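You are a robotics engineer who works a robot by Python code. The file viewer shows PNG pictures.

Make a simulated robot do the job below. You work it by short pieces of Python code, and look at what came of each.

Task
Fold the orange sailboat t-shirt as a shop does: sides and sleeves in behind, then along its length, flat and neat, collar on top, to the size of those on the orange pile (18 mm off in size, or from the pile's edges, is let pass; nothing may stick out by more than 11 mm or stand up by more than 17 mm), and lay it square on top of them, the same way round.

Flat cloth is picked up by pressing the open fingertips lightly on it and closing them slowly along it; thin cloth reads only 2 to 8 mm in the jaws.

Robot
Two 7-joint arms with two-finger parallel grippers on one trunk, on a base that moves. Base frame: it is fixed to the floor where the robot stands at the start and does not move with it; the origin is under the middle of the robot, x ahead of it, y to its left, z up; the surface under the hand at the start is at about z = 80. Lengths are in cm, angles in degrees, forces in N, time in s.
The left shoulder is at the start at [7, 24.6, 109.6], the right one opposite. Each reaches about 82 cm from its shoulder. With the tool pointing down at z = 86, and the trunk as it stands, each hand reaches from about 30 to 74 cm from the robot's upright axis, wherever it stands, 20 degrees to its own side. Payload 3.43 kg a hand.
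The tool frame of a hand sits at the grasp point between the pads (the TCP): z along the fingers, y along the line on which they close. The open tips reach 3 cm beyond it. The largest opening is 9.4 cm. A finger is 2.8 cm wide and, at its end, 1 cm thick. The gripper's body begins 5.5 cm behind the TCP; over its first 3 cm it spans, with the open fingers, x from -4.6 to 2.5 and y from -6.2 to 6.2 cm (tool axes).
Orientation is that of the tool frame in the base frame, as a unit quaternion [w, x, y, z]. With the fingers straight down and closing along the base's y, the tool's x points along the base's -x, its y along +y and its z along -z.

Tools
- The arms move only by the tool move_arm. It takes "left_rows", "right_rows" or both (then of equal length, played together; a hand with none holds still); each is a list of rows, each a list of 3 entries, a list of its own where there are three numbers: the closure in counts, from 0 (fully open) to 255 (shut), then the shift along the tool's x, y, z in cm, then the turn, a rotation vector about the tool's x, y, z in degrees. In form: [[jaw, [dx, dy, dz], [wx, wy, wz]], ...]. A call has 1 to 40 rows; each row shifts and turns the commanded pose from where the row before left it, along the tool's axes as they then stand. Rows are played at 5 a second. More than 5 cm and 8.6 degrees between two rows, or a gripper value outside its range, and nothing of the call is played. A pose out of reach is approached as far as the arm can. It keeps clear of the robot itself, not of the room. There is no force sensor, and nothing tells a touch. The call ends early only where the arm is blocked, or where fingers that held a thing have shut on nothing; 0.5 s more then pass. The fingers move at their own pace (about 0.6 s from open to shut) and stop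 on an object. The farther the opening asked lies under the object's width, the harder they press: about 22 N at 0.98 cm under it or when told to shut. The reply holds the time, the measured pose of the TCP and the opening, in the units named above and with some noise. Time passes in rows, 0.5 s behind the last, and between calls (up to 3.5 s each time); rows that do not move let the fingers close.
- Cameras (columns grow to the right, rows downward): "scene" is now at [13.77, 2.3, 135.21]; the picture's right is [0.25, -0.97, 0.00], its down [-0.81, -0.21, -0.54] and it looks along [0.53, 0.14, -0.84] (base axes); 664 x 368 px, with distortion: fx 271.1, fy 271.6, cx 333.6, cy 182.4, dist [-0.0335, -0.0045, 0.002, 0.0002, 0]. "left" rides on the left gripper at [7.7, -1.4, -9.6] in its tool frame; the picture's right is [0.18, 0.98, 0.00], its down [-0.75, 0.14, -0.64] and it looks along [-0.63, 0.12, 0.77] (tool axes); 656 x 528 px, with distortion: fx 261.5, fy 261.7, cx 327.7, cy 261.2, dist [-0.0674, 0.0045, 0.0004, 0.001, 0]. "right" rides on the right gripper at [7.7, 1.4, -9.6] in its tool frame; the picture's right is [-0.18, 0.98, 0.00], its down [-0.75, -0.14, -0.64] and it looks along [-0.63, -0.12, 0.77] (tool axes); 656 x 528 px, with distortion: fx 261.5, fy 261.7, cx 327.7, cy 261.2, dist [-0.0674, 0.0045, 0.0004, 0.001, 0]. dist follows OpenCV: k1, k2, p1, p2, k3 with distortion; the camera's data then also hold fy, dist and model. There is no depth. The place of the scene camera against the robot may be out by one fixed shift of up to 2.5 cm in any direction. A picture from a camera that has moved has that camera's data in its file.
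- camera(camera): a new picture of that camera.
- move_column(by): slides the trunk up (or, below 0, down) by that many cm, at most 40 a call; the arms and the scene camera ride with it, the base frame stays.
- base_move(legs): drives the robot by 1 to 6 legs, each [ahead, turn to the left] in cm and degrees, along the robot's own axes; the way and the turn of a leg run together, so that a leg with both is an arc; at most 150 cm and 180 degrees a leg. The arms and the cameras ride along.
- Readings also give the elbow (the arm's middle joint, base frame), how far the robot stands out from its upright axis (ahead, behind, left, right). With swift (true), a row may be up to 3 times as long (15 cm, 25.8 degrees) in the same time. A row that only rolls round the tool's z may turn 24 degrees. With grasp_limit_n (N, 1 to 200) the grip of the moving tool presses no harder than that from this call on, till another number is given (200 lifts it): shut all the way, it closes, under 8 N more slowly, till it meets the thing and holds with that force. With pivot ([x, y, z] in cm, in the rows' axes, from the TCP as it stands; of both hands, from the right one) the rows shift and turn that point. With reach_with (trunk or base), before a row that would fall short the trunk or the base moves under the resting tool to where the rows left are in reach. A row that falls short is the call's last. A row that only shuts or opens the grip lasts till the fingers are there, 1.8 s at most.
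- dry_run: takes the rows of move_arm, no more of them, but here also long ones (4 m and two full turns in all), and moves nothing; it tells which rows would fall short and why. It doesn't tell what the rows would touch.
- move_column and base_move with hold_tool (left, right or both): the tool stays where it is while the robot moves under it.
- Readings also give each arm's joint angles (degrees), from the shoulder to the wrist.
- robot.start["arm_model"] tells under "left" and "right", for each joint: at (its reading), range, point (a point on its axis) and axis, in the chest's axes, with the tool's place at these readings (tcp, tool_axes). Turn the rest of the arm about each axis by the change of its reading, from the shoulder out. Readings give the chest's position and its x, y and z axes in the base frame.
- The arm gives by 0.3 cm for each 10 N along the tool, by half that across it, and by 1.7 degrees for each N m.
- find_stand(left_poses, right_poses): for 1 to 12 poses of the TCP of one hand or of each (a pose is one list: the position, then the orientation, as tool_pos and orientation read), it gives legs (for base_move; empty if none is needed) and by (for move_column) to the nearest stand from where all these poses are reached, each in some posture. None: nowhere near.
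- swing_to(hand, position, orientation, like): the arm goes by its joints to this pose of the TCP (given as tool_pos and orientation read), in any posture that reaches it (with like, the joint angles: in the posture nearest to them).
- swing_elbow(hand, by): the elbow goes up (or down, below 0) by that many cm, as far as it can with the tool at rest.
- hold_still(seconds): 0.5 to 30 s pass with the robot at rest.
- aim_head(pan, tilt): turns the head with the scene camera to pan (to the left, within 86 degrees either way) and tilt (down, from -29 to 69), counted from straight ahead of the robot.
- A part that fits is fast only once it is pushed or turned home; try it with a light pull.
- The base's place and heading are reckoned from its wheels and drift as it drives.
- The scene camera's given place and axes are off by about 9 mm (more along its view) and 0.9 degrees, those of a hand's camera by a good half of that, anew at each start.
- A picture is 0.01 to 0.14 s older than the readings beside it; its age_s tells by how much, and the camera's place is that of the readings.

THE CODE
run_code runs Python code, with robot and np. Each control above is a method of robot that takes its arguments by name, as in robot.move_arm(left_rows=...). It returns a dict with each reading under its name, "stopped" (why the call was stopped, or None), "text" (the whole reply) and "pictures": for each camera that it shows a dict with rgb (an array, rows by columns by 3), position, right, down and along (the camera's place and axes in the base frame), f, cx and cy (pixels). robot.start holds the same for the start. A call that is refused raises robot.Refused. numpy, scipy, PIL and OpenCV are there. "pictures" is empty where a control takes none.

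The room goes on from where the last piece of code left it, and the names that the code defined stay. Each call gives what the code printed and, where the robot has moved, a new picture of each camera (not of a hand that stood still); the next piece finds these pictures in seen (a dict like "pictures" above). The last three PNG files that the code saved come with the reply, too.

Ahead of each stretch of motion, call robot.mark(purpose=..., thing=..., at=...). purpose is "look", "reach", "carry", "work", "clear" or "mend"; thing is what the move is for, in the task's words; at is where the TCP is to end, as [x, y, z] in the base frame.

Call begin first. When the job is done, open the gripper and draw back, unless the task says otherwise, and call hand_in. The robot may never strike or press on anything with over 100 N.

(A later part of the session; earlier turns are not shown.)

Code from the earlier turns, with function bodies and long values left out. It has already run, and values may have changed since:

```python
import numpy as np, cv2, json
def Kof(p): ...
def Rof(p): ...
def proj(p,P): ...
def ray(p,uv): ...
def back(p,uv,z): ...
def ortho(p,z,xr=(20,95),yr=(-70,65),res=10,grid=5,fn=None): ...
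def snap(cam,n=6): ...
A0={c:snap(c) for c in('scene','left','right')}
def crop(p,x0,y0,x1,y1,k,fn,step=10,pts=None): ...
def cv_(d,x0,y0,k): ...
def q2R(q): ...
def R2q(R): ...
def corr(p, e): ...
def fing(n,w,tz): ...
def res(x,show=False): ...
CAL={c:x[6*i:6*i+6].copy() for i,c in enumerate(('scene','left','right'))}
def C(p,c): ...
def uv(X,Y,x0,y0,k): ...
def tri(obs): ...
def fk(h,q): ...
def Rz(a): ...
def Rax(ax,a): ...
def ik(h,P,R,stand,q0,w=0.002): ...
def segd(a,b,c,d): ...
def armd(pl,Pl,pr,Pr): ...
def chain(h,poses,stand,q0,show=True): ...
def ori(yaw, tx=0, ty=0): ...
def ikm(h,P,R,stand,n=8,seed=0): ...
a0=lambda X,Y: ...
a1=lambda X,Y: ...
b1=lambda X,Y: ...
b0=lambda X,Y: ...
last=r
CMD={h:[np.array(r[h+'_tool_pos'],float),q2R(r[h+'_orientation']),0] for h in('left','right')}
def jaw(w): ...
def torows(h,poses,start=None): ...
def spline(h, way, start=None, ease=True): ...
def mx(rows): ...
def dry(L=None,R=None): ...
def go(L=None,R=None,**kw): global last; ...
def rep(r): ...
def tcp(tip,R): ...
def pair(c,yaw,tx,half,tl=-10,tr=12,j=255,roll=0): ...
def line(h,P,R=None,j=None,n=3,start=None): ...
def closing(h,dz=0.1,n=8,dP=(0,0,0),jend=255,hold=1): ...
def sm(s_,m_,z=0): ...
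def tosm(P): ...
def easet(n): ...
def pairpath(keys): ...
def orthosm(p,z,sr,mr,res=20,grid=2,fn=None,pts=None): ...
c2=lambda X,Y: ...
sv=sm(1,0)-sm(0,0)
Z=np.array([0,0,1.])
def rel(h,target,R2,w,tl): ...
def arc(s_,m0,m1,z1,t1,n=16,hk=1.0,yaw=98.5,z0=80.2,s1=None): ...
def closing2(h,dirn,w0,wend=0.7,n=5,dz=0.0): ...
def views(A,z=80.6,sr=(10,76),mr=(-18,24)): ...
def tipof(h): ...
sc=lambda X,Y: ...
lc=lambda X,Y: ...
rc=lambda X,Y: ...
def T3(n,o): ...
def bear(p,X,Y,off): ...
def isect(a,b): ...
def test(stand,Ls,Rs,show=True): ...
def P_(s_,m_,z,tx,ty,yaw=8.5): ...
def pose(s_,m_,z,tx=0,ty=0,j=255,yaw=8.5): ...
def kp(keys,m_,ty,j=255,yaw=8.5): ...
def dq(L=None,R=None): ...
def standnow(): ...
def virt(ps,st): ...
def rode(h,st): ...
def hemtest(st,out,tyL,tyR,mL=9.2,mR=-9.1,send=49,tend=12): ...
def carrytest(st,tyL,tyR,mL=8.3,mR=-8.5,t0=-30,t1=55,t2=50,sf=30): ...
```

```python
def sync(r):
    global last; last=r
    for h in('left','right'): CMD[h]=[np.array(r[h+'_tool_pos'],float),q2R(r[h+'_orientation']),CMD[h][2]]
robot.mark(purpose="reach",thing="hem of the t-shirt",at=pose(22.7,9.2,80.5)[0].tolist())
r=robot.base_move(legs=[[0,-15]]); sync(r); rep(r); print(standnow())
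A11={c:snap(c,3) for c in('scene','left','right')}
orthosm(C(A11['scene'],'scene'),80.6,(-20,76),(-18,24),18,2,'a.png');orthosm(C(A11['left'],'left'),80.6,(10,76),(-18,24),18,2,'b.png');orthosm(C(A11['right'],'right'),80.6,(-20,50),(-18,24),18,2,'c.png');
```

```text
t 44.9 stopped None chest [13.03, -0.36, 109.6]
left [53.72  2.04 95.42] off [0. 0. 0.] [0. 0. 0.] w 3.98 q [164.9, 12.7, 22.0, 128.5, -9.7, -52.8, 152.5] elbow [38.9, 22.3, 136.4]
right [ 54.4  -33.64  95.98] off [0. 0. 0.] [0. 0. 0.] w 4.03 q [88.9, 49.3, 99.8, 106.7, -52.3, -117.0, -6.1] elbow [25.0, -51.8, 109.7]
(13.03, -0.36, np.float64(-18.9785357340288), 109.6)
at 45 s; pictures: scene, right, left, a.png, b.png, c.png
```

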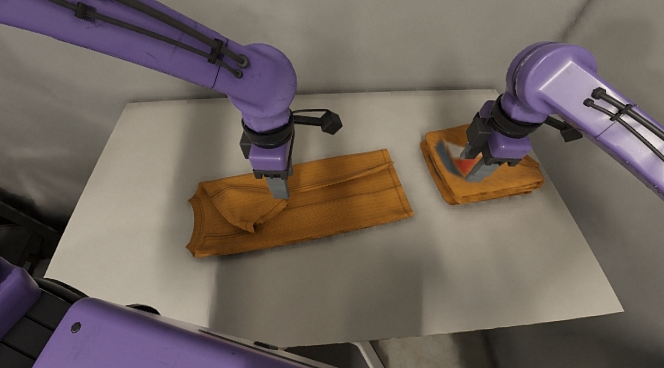

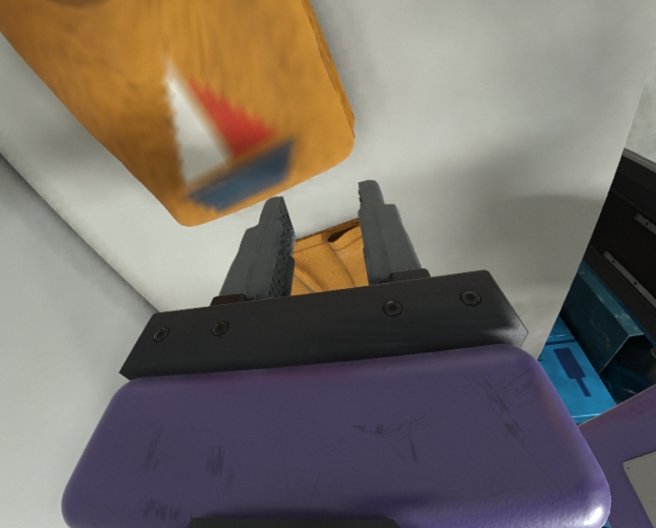

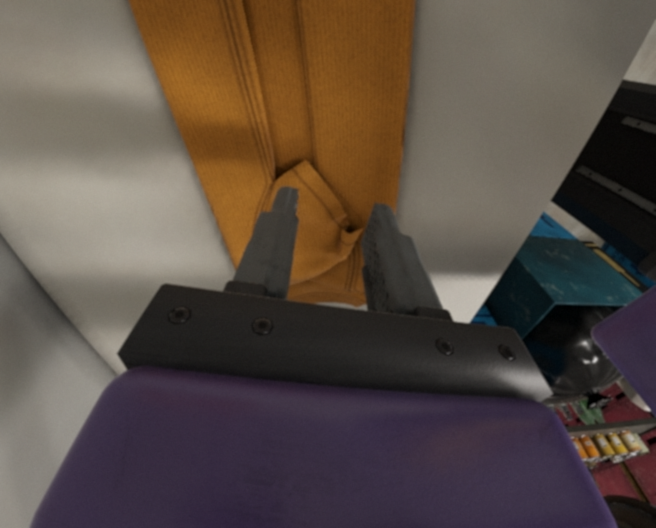

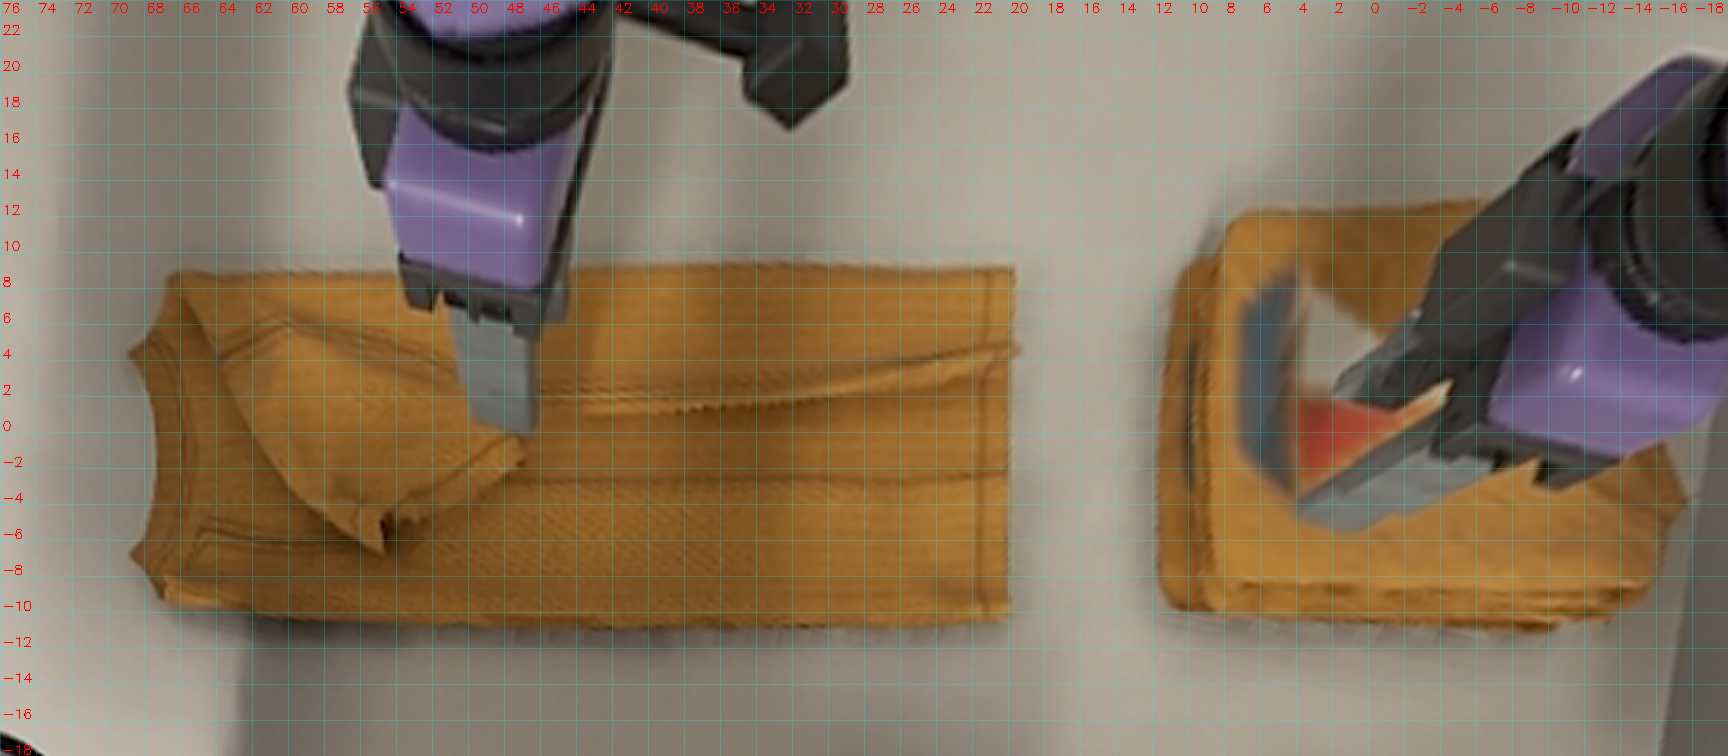

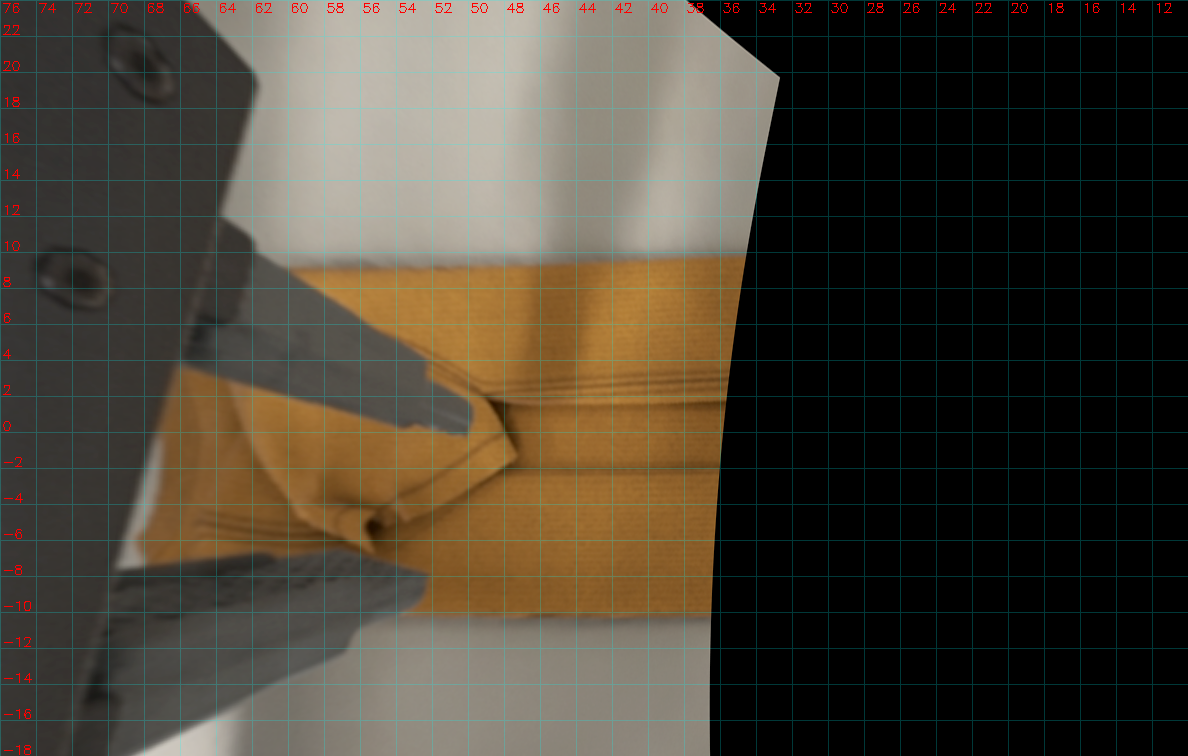

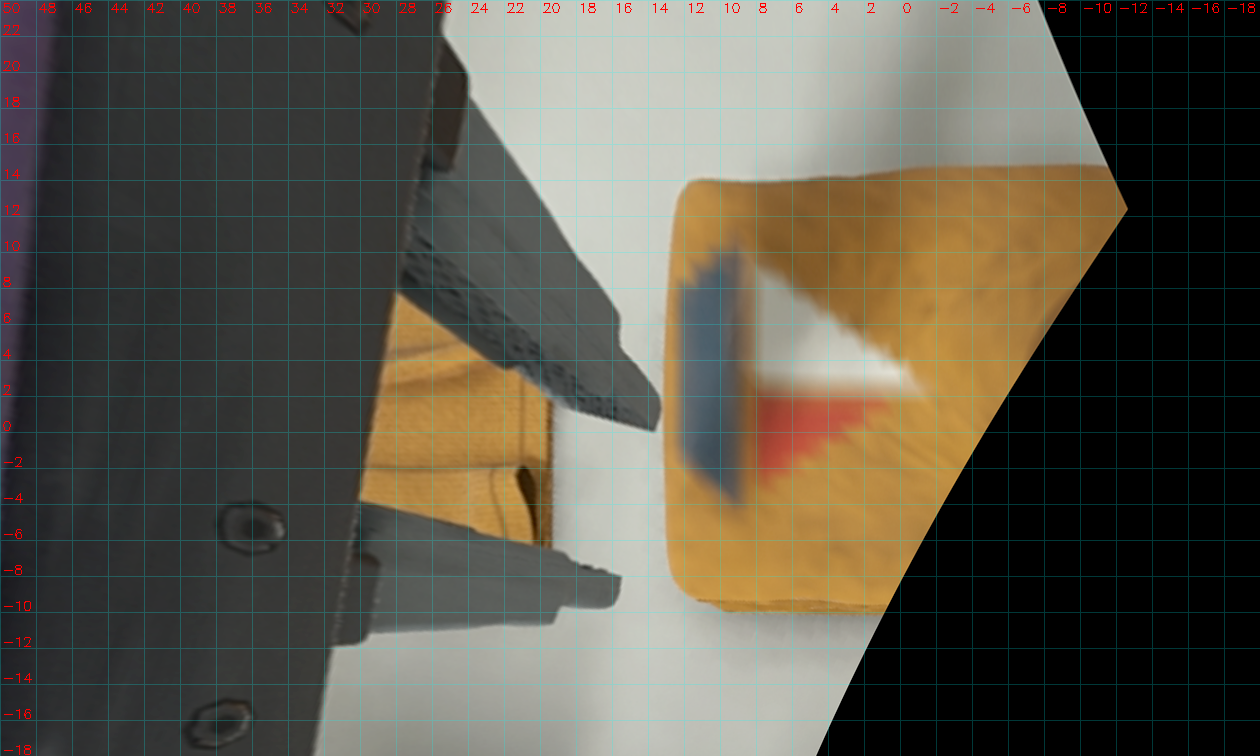

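```python
SH=CAL['scene'][:3]@Rof(A0['scene']); print(SH)
def C(p,c):
    q=corr(p,CAL[c])
    if c=='scene': q['position']=p['position']+SH
    return q
orthosm(C(A11['scene'],'scene'),80.6,(-20,76),(-18,24),18,2,'a.png')
TYL,TYR=-4,-2; ML,MR=9.2,-9.1
L=spline('left',[(7,*pose(36,6,92,0,-2,jaw(4.2),42)),(13,*pose(22.7,ML,84.5,0,TYL,jaw(4.2)))])
R=spline('right',[(7,*pose(20,-9,91,0,-1,jaw(4.2),42)),(13,*pose(22.7,MR,84.5,0,TYR,jaw(4.2)))])
d=dry(L,R)
if 'every row' in d['text']:
    go(L,R)
    A12={c:snap(c,3) for c in('scene','left','right')}
    orthosm(C(A12['left'],'left'),80.7,(10,40),(-4,16),30,2,'b.png');orthosm(C(A12['right'],'right'),80.7,(10,40),(-18,2),30,2,'c.png');
```

```text
[-0.4332403  -2.00020223 -0.63334944]
{'left_rows': (np.float64(3.35), np.float64(6.78)), 'right_rows': (np.float64(1.74), np.float64(6.82))}
every row is in reach
t 48.0 stopped None chest [13.02, -0.37, 109.63]
left [ 69.33 -19.71  87.47] off [-0.11  0.01 -0.02] [-0.2  0.1 -0. ] w 4.26 q [112.4, -6.3, 41.5, 58.9, -22.9, -75.1, 93.4] elbow [51.7, 6.9, 118.5]
right [ 51.48 -22.39  87.46] off [ 0.04  0.02 -0.04] [-0.2  0.  -0. ] w 4.03 q [93.7, 37.5, 80.9, 113.1, -61.6, -97.7, 77.9] elbow [30.0, -48.5, 110.8]
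at 48 s; pictures: scene, right, left, a.png, b.png, c.png
```

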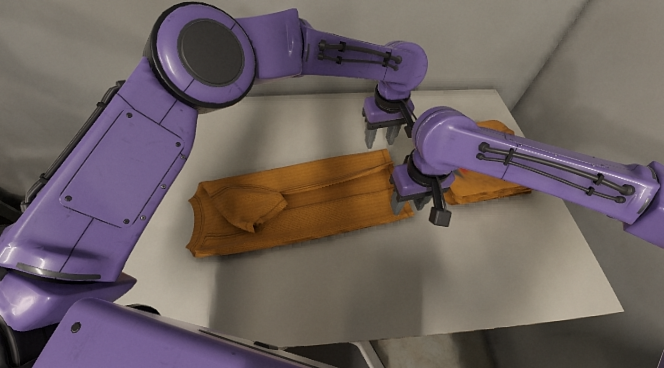

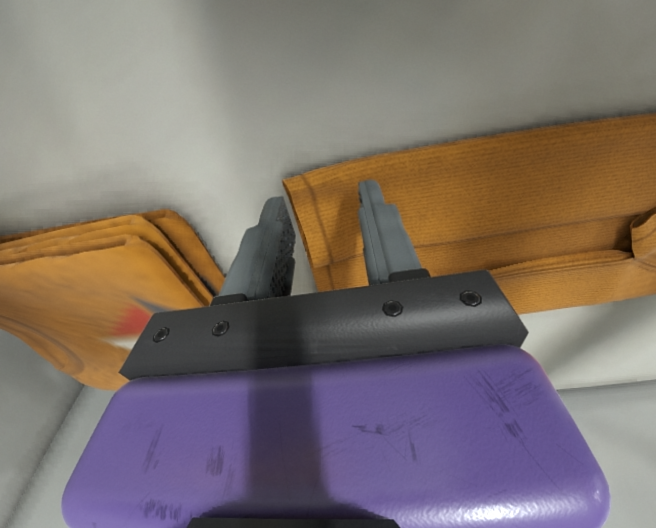

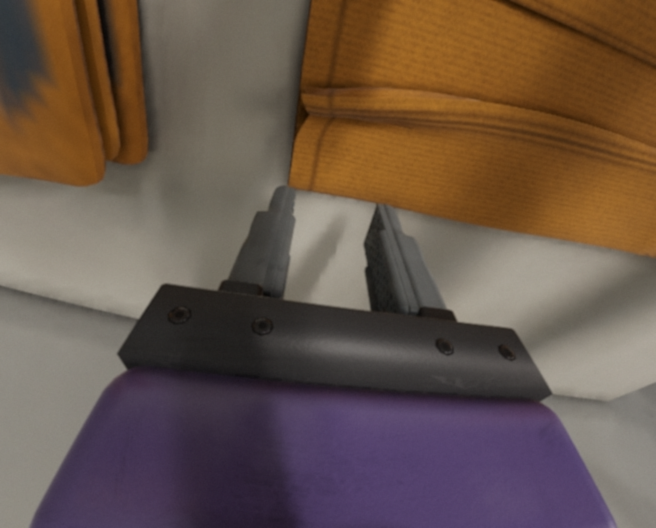

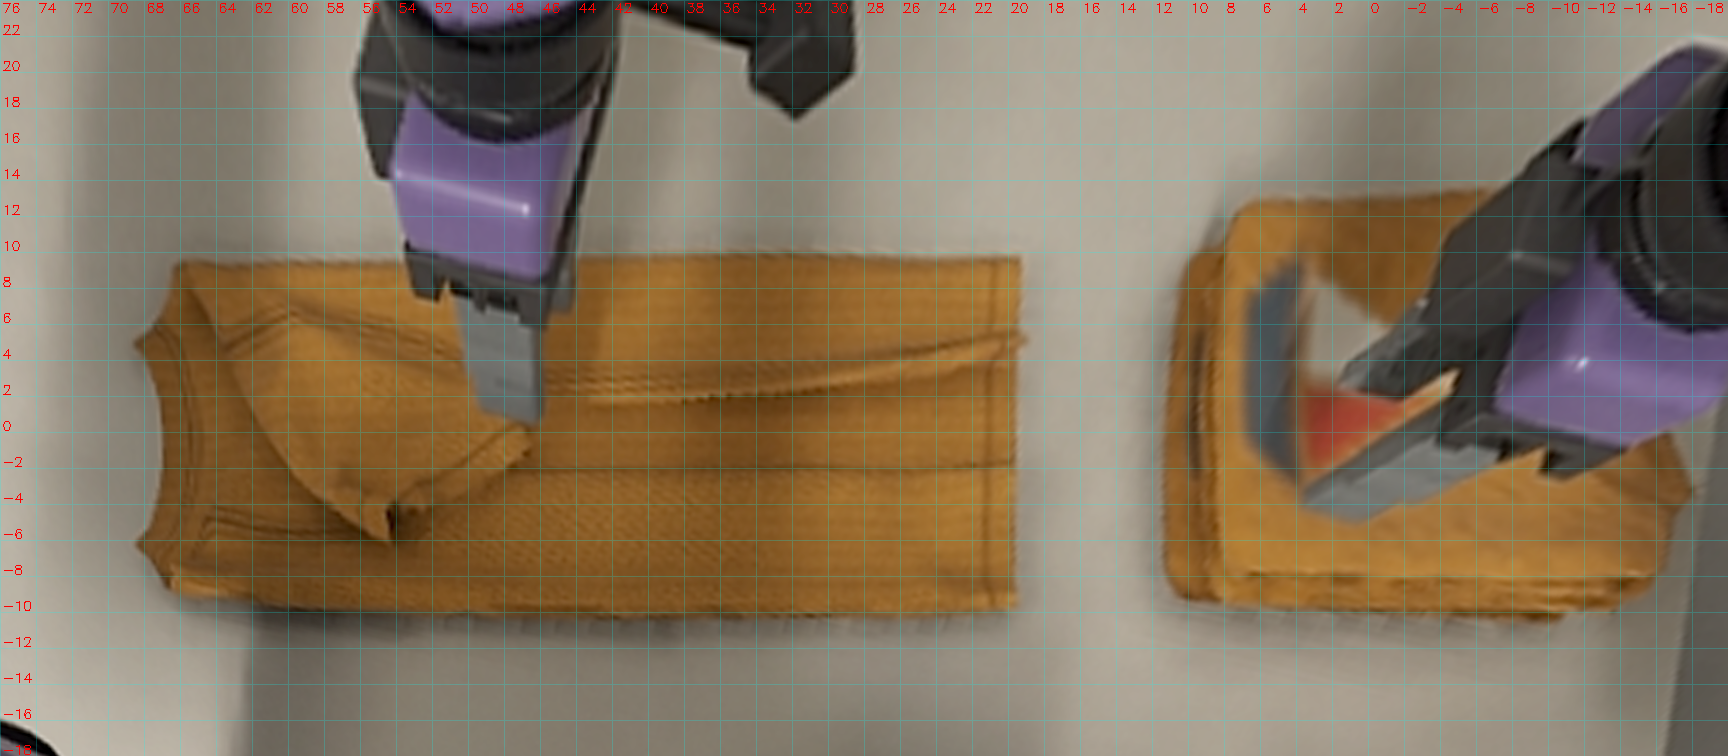

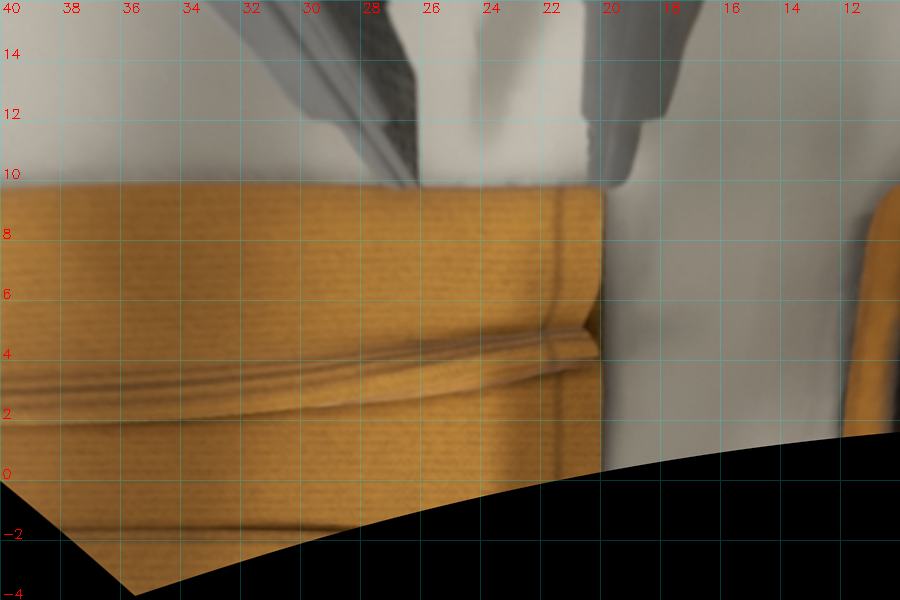

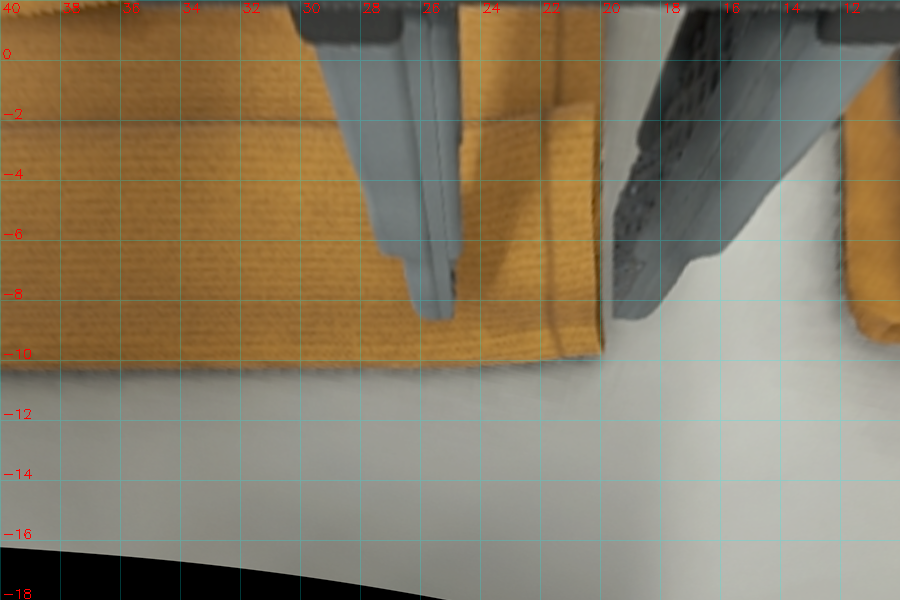

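```python
MR=-9.3
go(spline('left',[(5,*pose(22.45,ML,80.42,0,TYL,jaw(4.1)))]),spline('right',[(5,*pose(22.55,MR,80.38,0,TYR,jaw(4.1)))]))
A13={c:snap(c,3) for c in('left','right')}
crop(A13['left'],200,60,500,300,4,'a.png',0);crop(A13['right'],200,60,500,300,4,'b.png',0)
```

```text
t 49.8 stopped None chest [12.96, -0.36, 109.65]
left [ 69.45 -19.97  83.56] off [-0.02 -0.    0.15] [-0.2  0.1 -0. ] w 4.09 q [106.9, -7.5, 40.9, 55.8, -26.2, -72.4, 92.8] elbow [52.1, 6.2, 115.8]
right [ 51.29 -22.62  83.51] off [ 0.02 -0.03  0.13] [-0.1 -0.1  0.1] w 4.03 q [88.8, 37.6, 79.5, 112.4, -68.7, -94.1, 76.4] elbow [30.0, -48.5, 108.6]
at 50 s; pictures: scene, right, left, a.png, b.png
```

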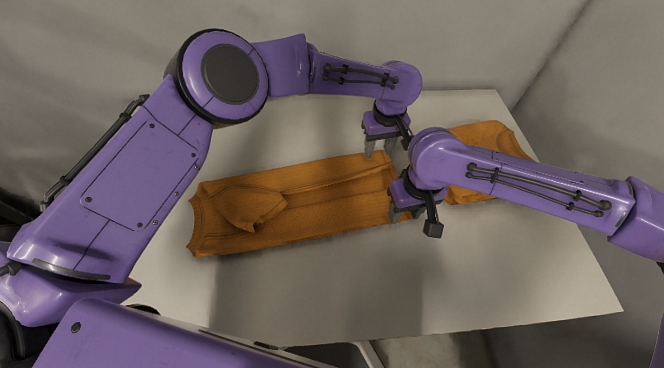

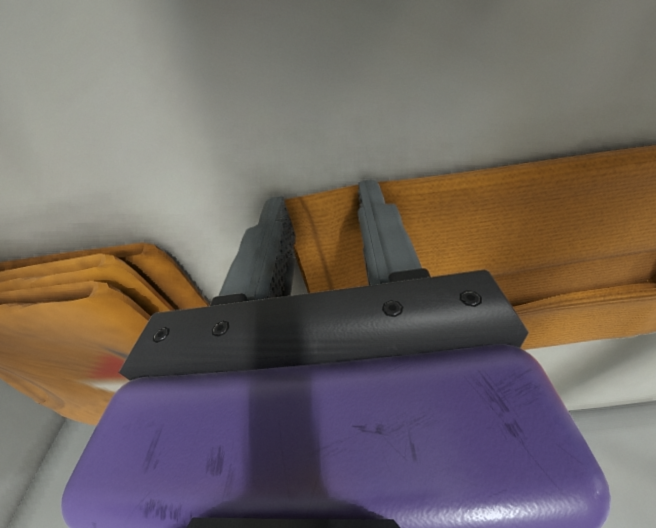

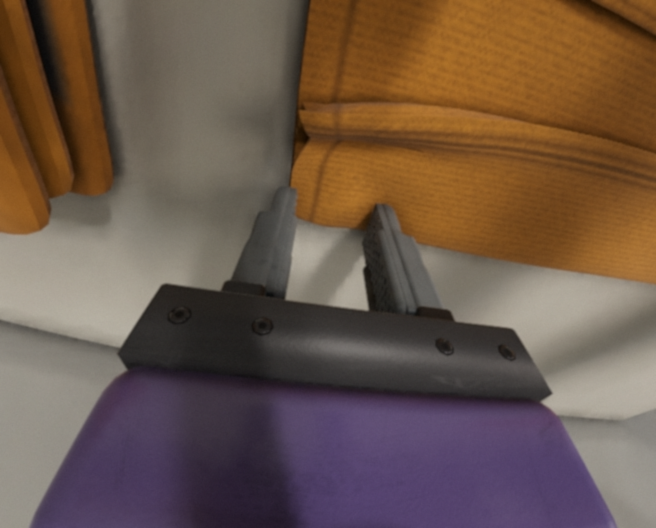

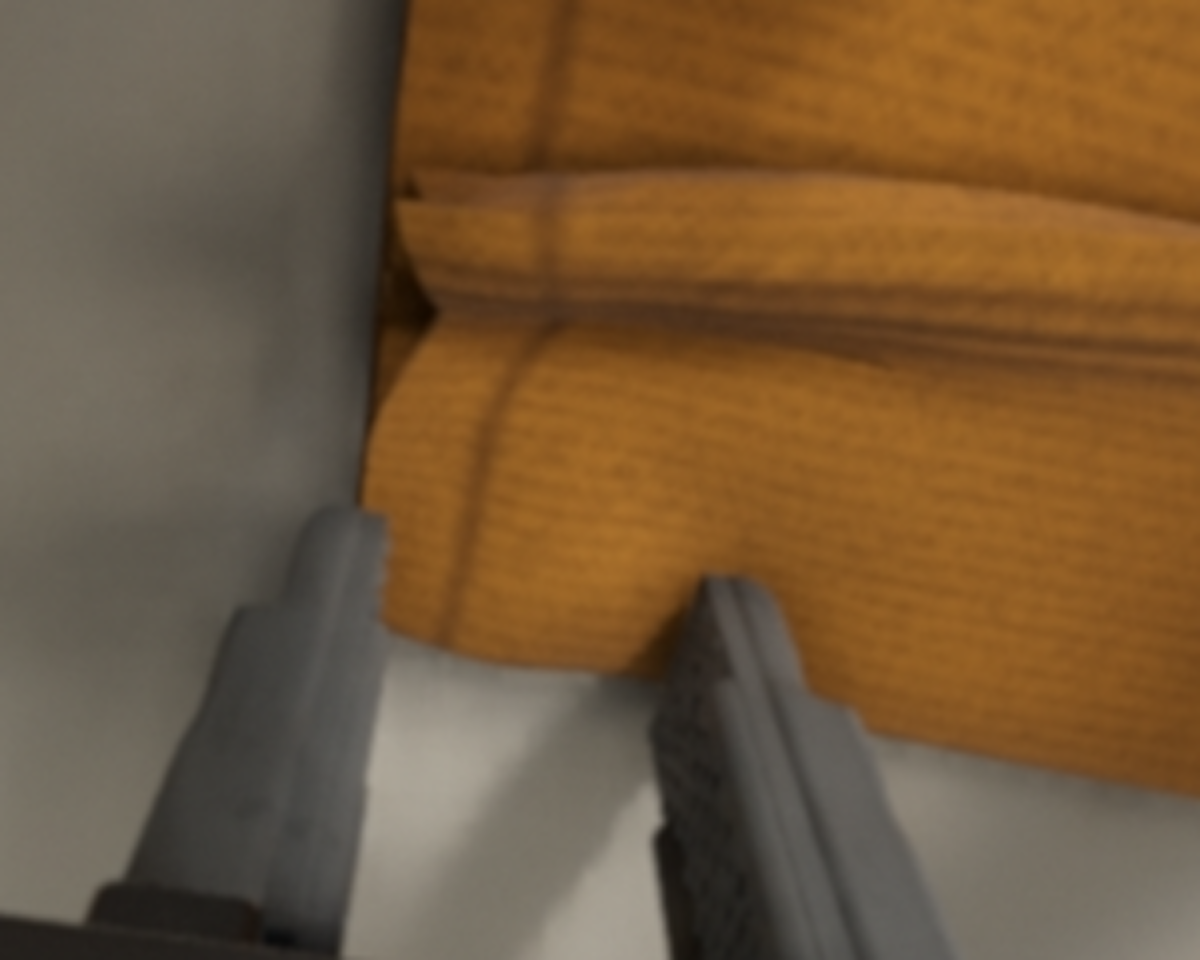

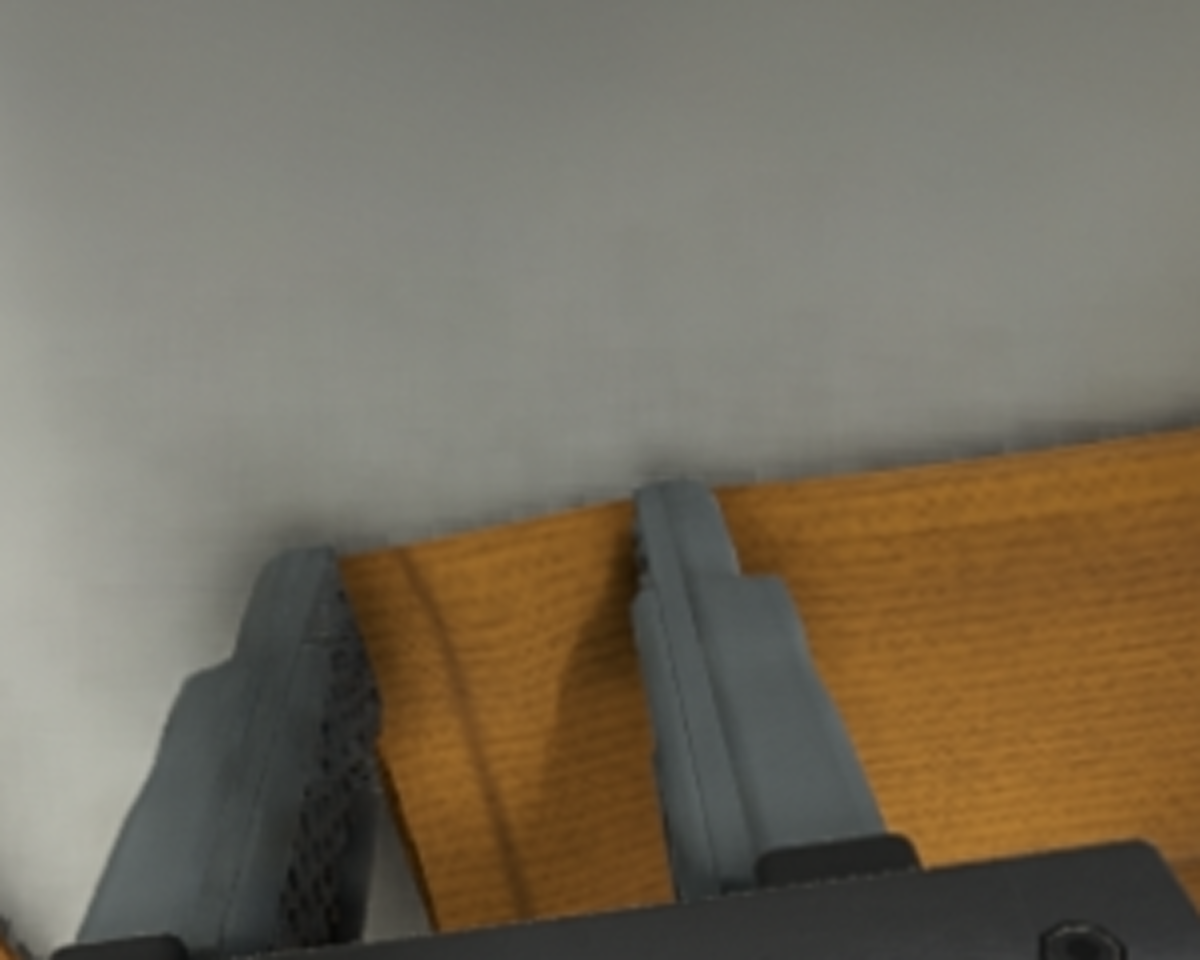

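```python
robot.mark(purpose="work",thing="hem of the t-shirt",at=pose(49,ML,83)[0].tolist())
def closing3(h,dirn,w0,wend=1.2,n=5,dz=-0.1):
    P,R,j=CMD[h]; o=[]
    for i in range(1,n+1):
        w=w0+(wend-w0)*i/n; o.append((P+dirn*(w0-w)/2+Z*dz,R,jaw(w)))
    return o+[(o[-1][0]+dirn*.15,R,255)]
go(closing3('left',sv,4.1),closing3('right',sv,4.1))
A14={c:snap(c,3) for c in('left','right')}
crop(A14['left'],200,60,500,300,4,'a.png',0);crop(A14['right'],200,60,500,300,4,'b.png',0)
```

```text
t 51.6 stopped None chest [12.9, -0.4, 109.66]
left [ 69.2  -18.47  83.57] off [-0.04 -0.08  0.26] [-0.3  0.3  0.1] w 0.73 q [109.3, -4.8, 40.2, 61.3, -27.2, -69.6, 92.6] elbow [52.5, 7.5, 117.0]
right [ 51.05 -21.14  83.53] off [ 0.02 -0.13  0.25] [ 0.1 -0.4 -0. ] w 0.5 q [89.2, 35.5, 79.0, 112.7, -69.0, -93.4, 78.6] elbow [30.8, -47.8, 108.7]
at 52 s; pictures: scene, right, left, a.png, b.png
```

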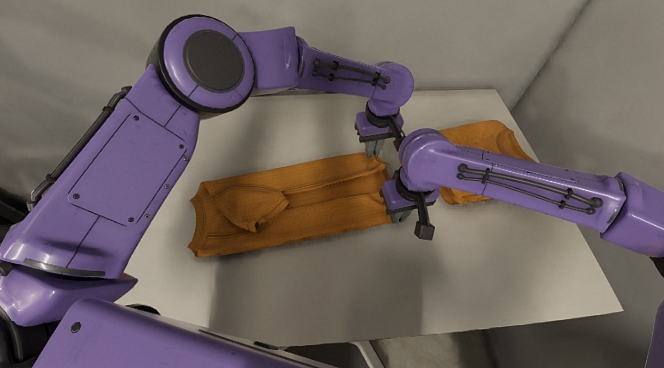

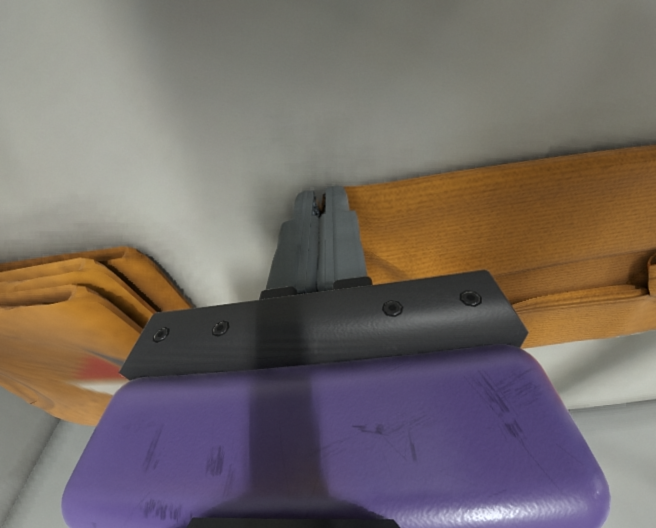

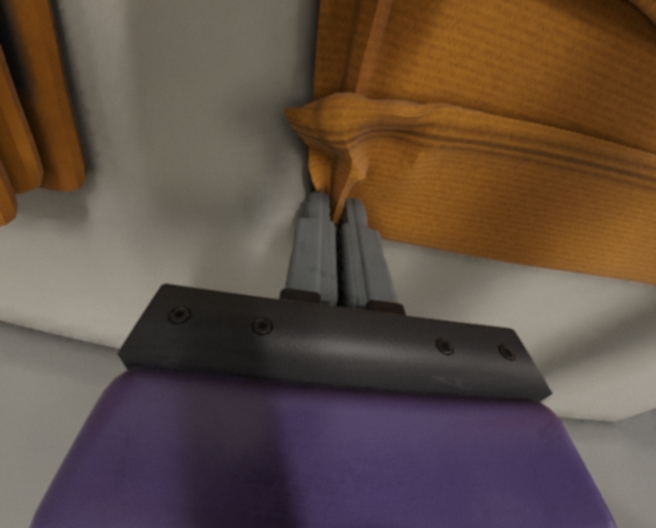

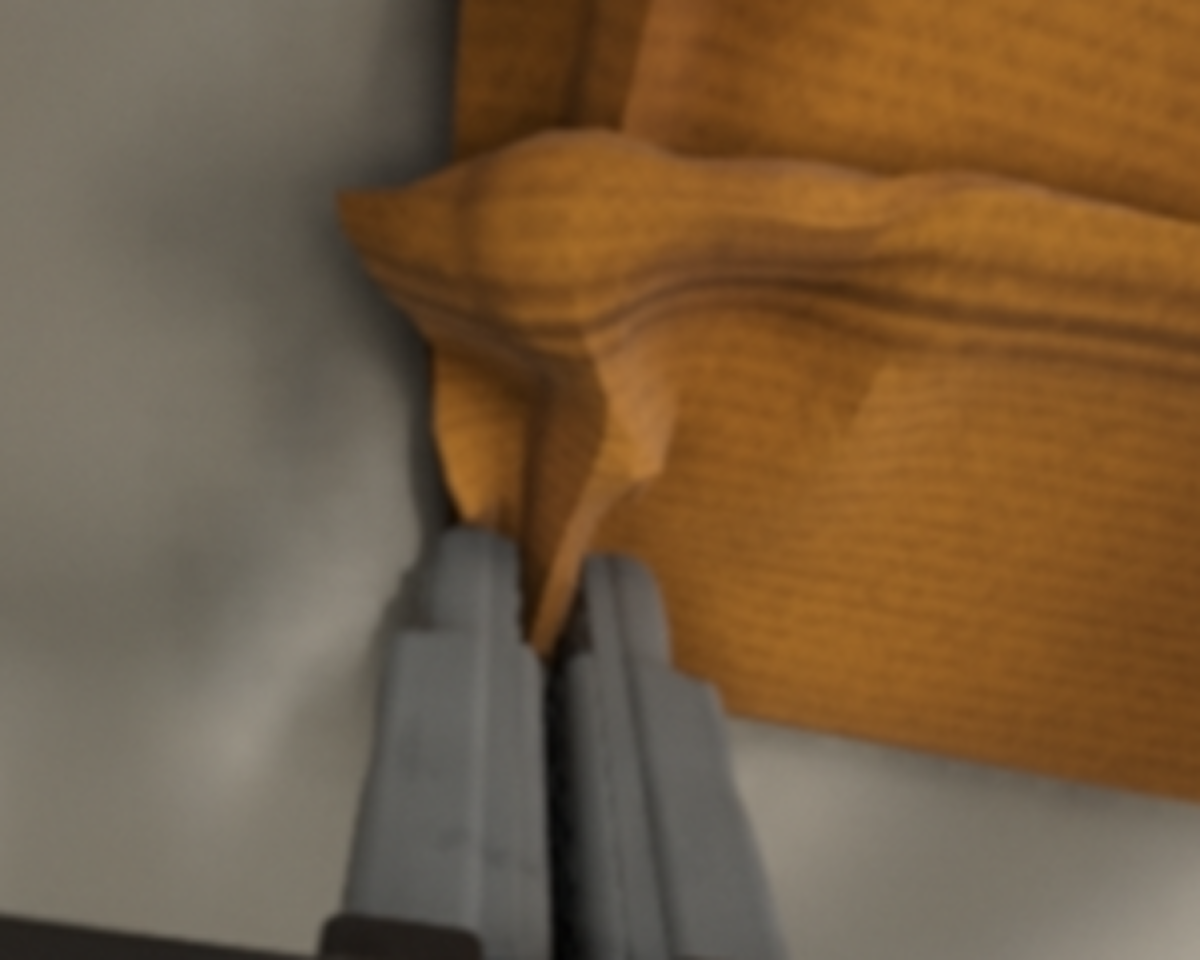

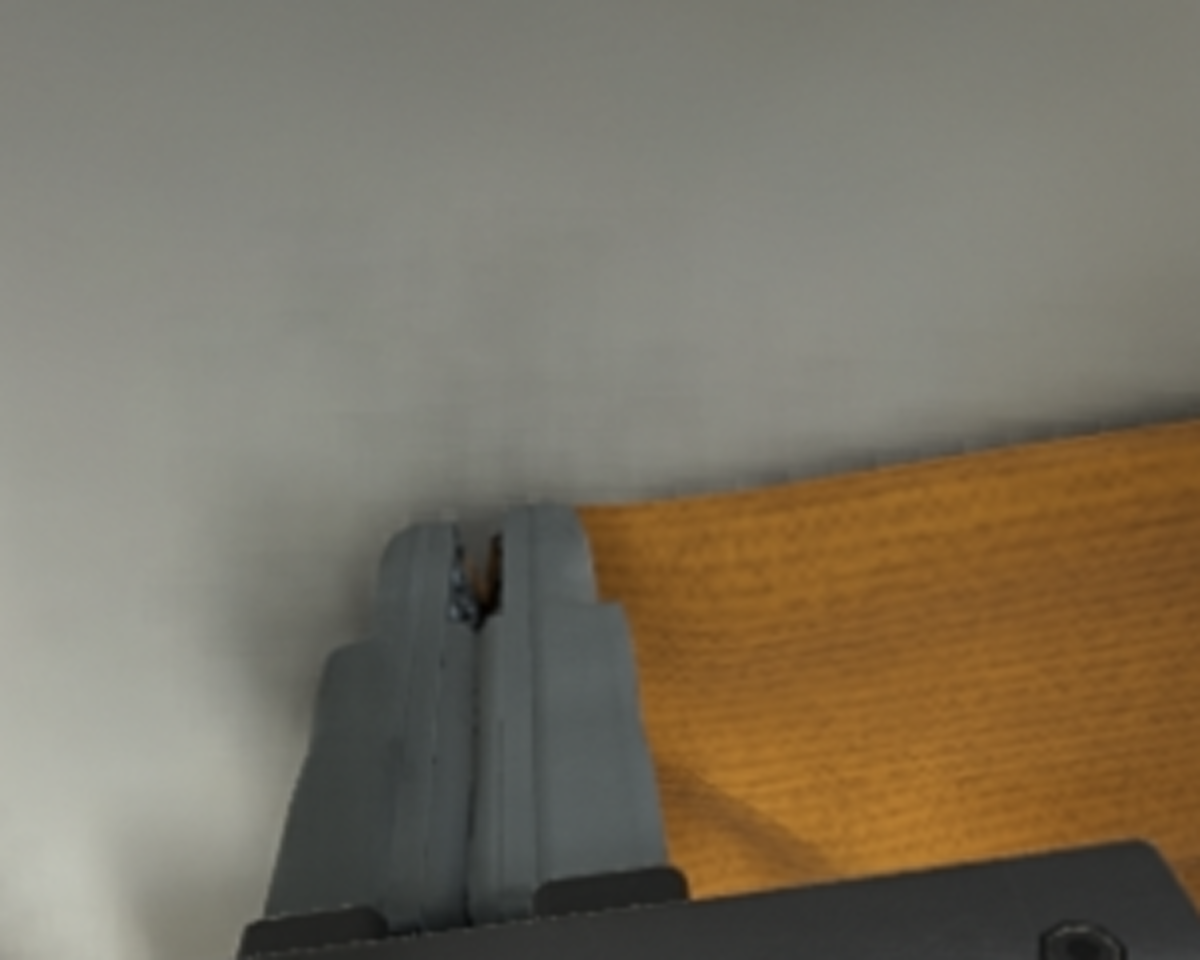

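```python
def kp2(keys):
    return kp(keys,ML,TYL),kp(keys,MR,TYR)
ks=[(0,24.1,80.4,0),(4,24.2,89,0),(8,24.8,99,1),(10,26.5,101.8,3),(13,32,99.5,6),(19,42,89.5,12)]
L,R=kp2(ks); L2,R2=kp2([(0,42,89.5,12),(6,52,83,15)])
d=dry(L+L2,R+R2)
if 'every row' in d['text']:
    go(L,R)
    A15={c:snap(c,3) for c in('scene','left','right')}; views(A15,sr=(10,70),mr=(-18,18))
```

```text
{'left_rows': (np.float64(3.44), np.float64(1.31)), 'right_rows': (np.float64(3.44), np.float64(1.31))}
every row is in reach
t 56.3 stopped None chest [13.03, -0.38, 109.67]
left [66.48 -0.   92.45] off [-0.01  0.02  0.02] [ 0.2  0.3 -0.2] w 0.7 q [138.0, 36.5, 34.4, 110.1, -43.9, -56.4, 89.5] elbow [49.9, 29.8, 126.1]
right [48.35 -2.74 92.42] off [ 0.05 -0.01 -0.01] [ 0.3 -0.2 -0.3] w 0.48 q [110.9, -3.3, 78.0, 100.7, -45.4, -101.9, 104.4] elbow [38.7, -30.4, 119.3]
at 56 s; pictures: scene, right, left, a.png
```

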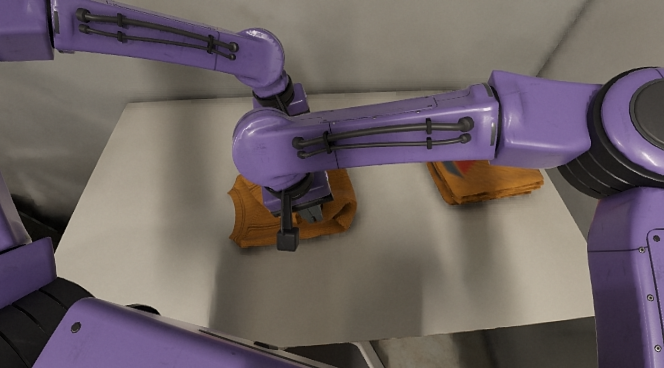

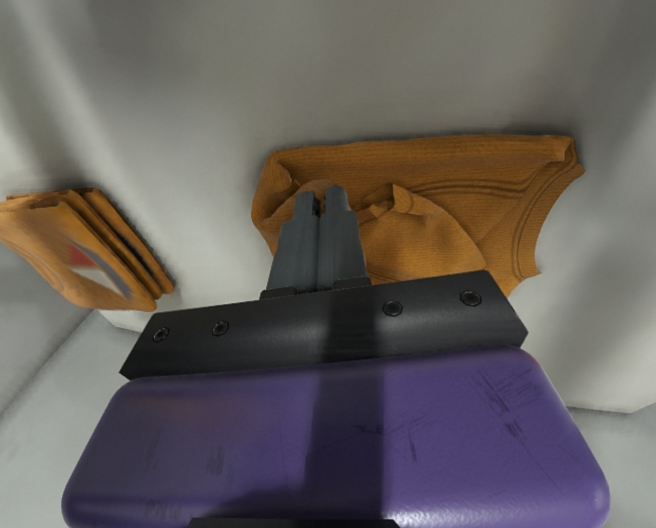

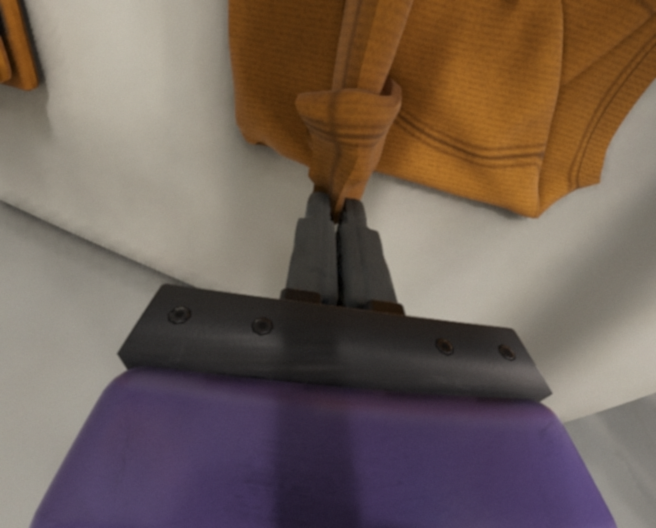

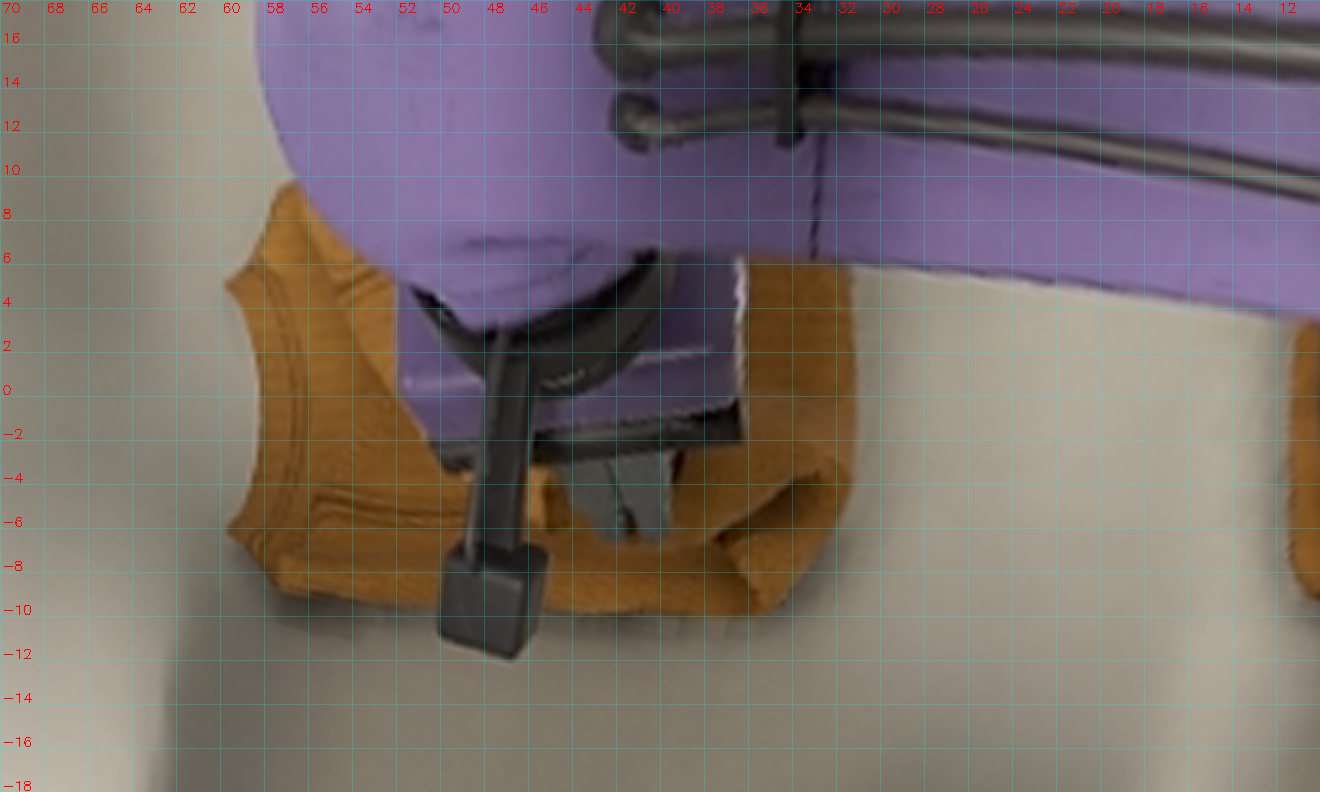

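```python
crop(A15['right'],230,110,600,310,4,'a.png',0);crop(A15['left'],200,0,656,260,4,'b.png',0);crop(A15['scene'],220,160,380,265,9,'c.png',0)
```

```text
at 56 s; pictures: a.png, b.png, c.png
```

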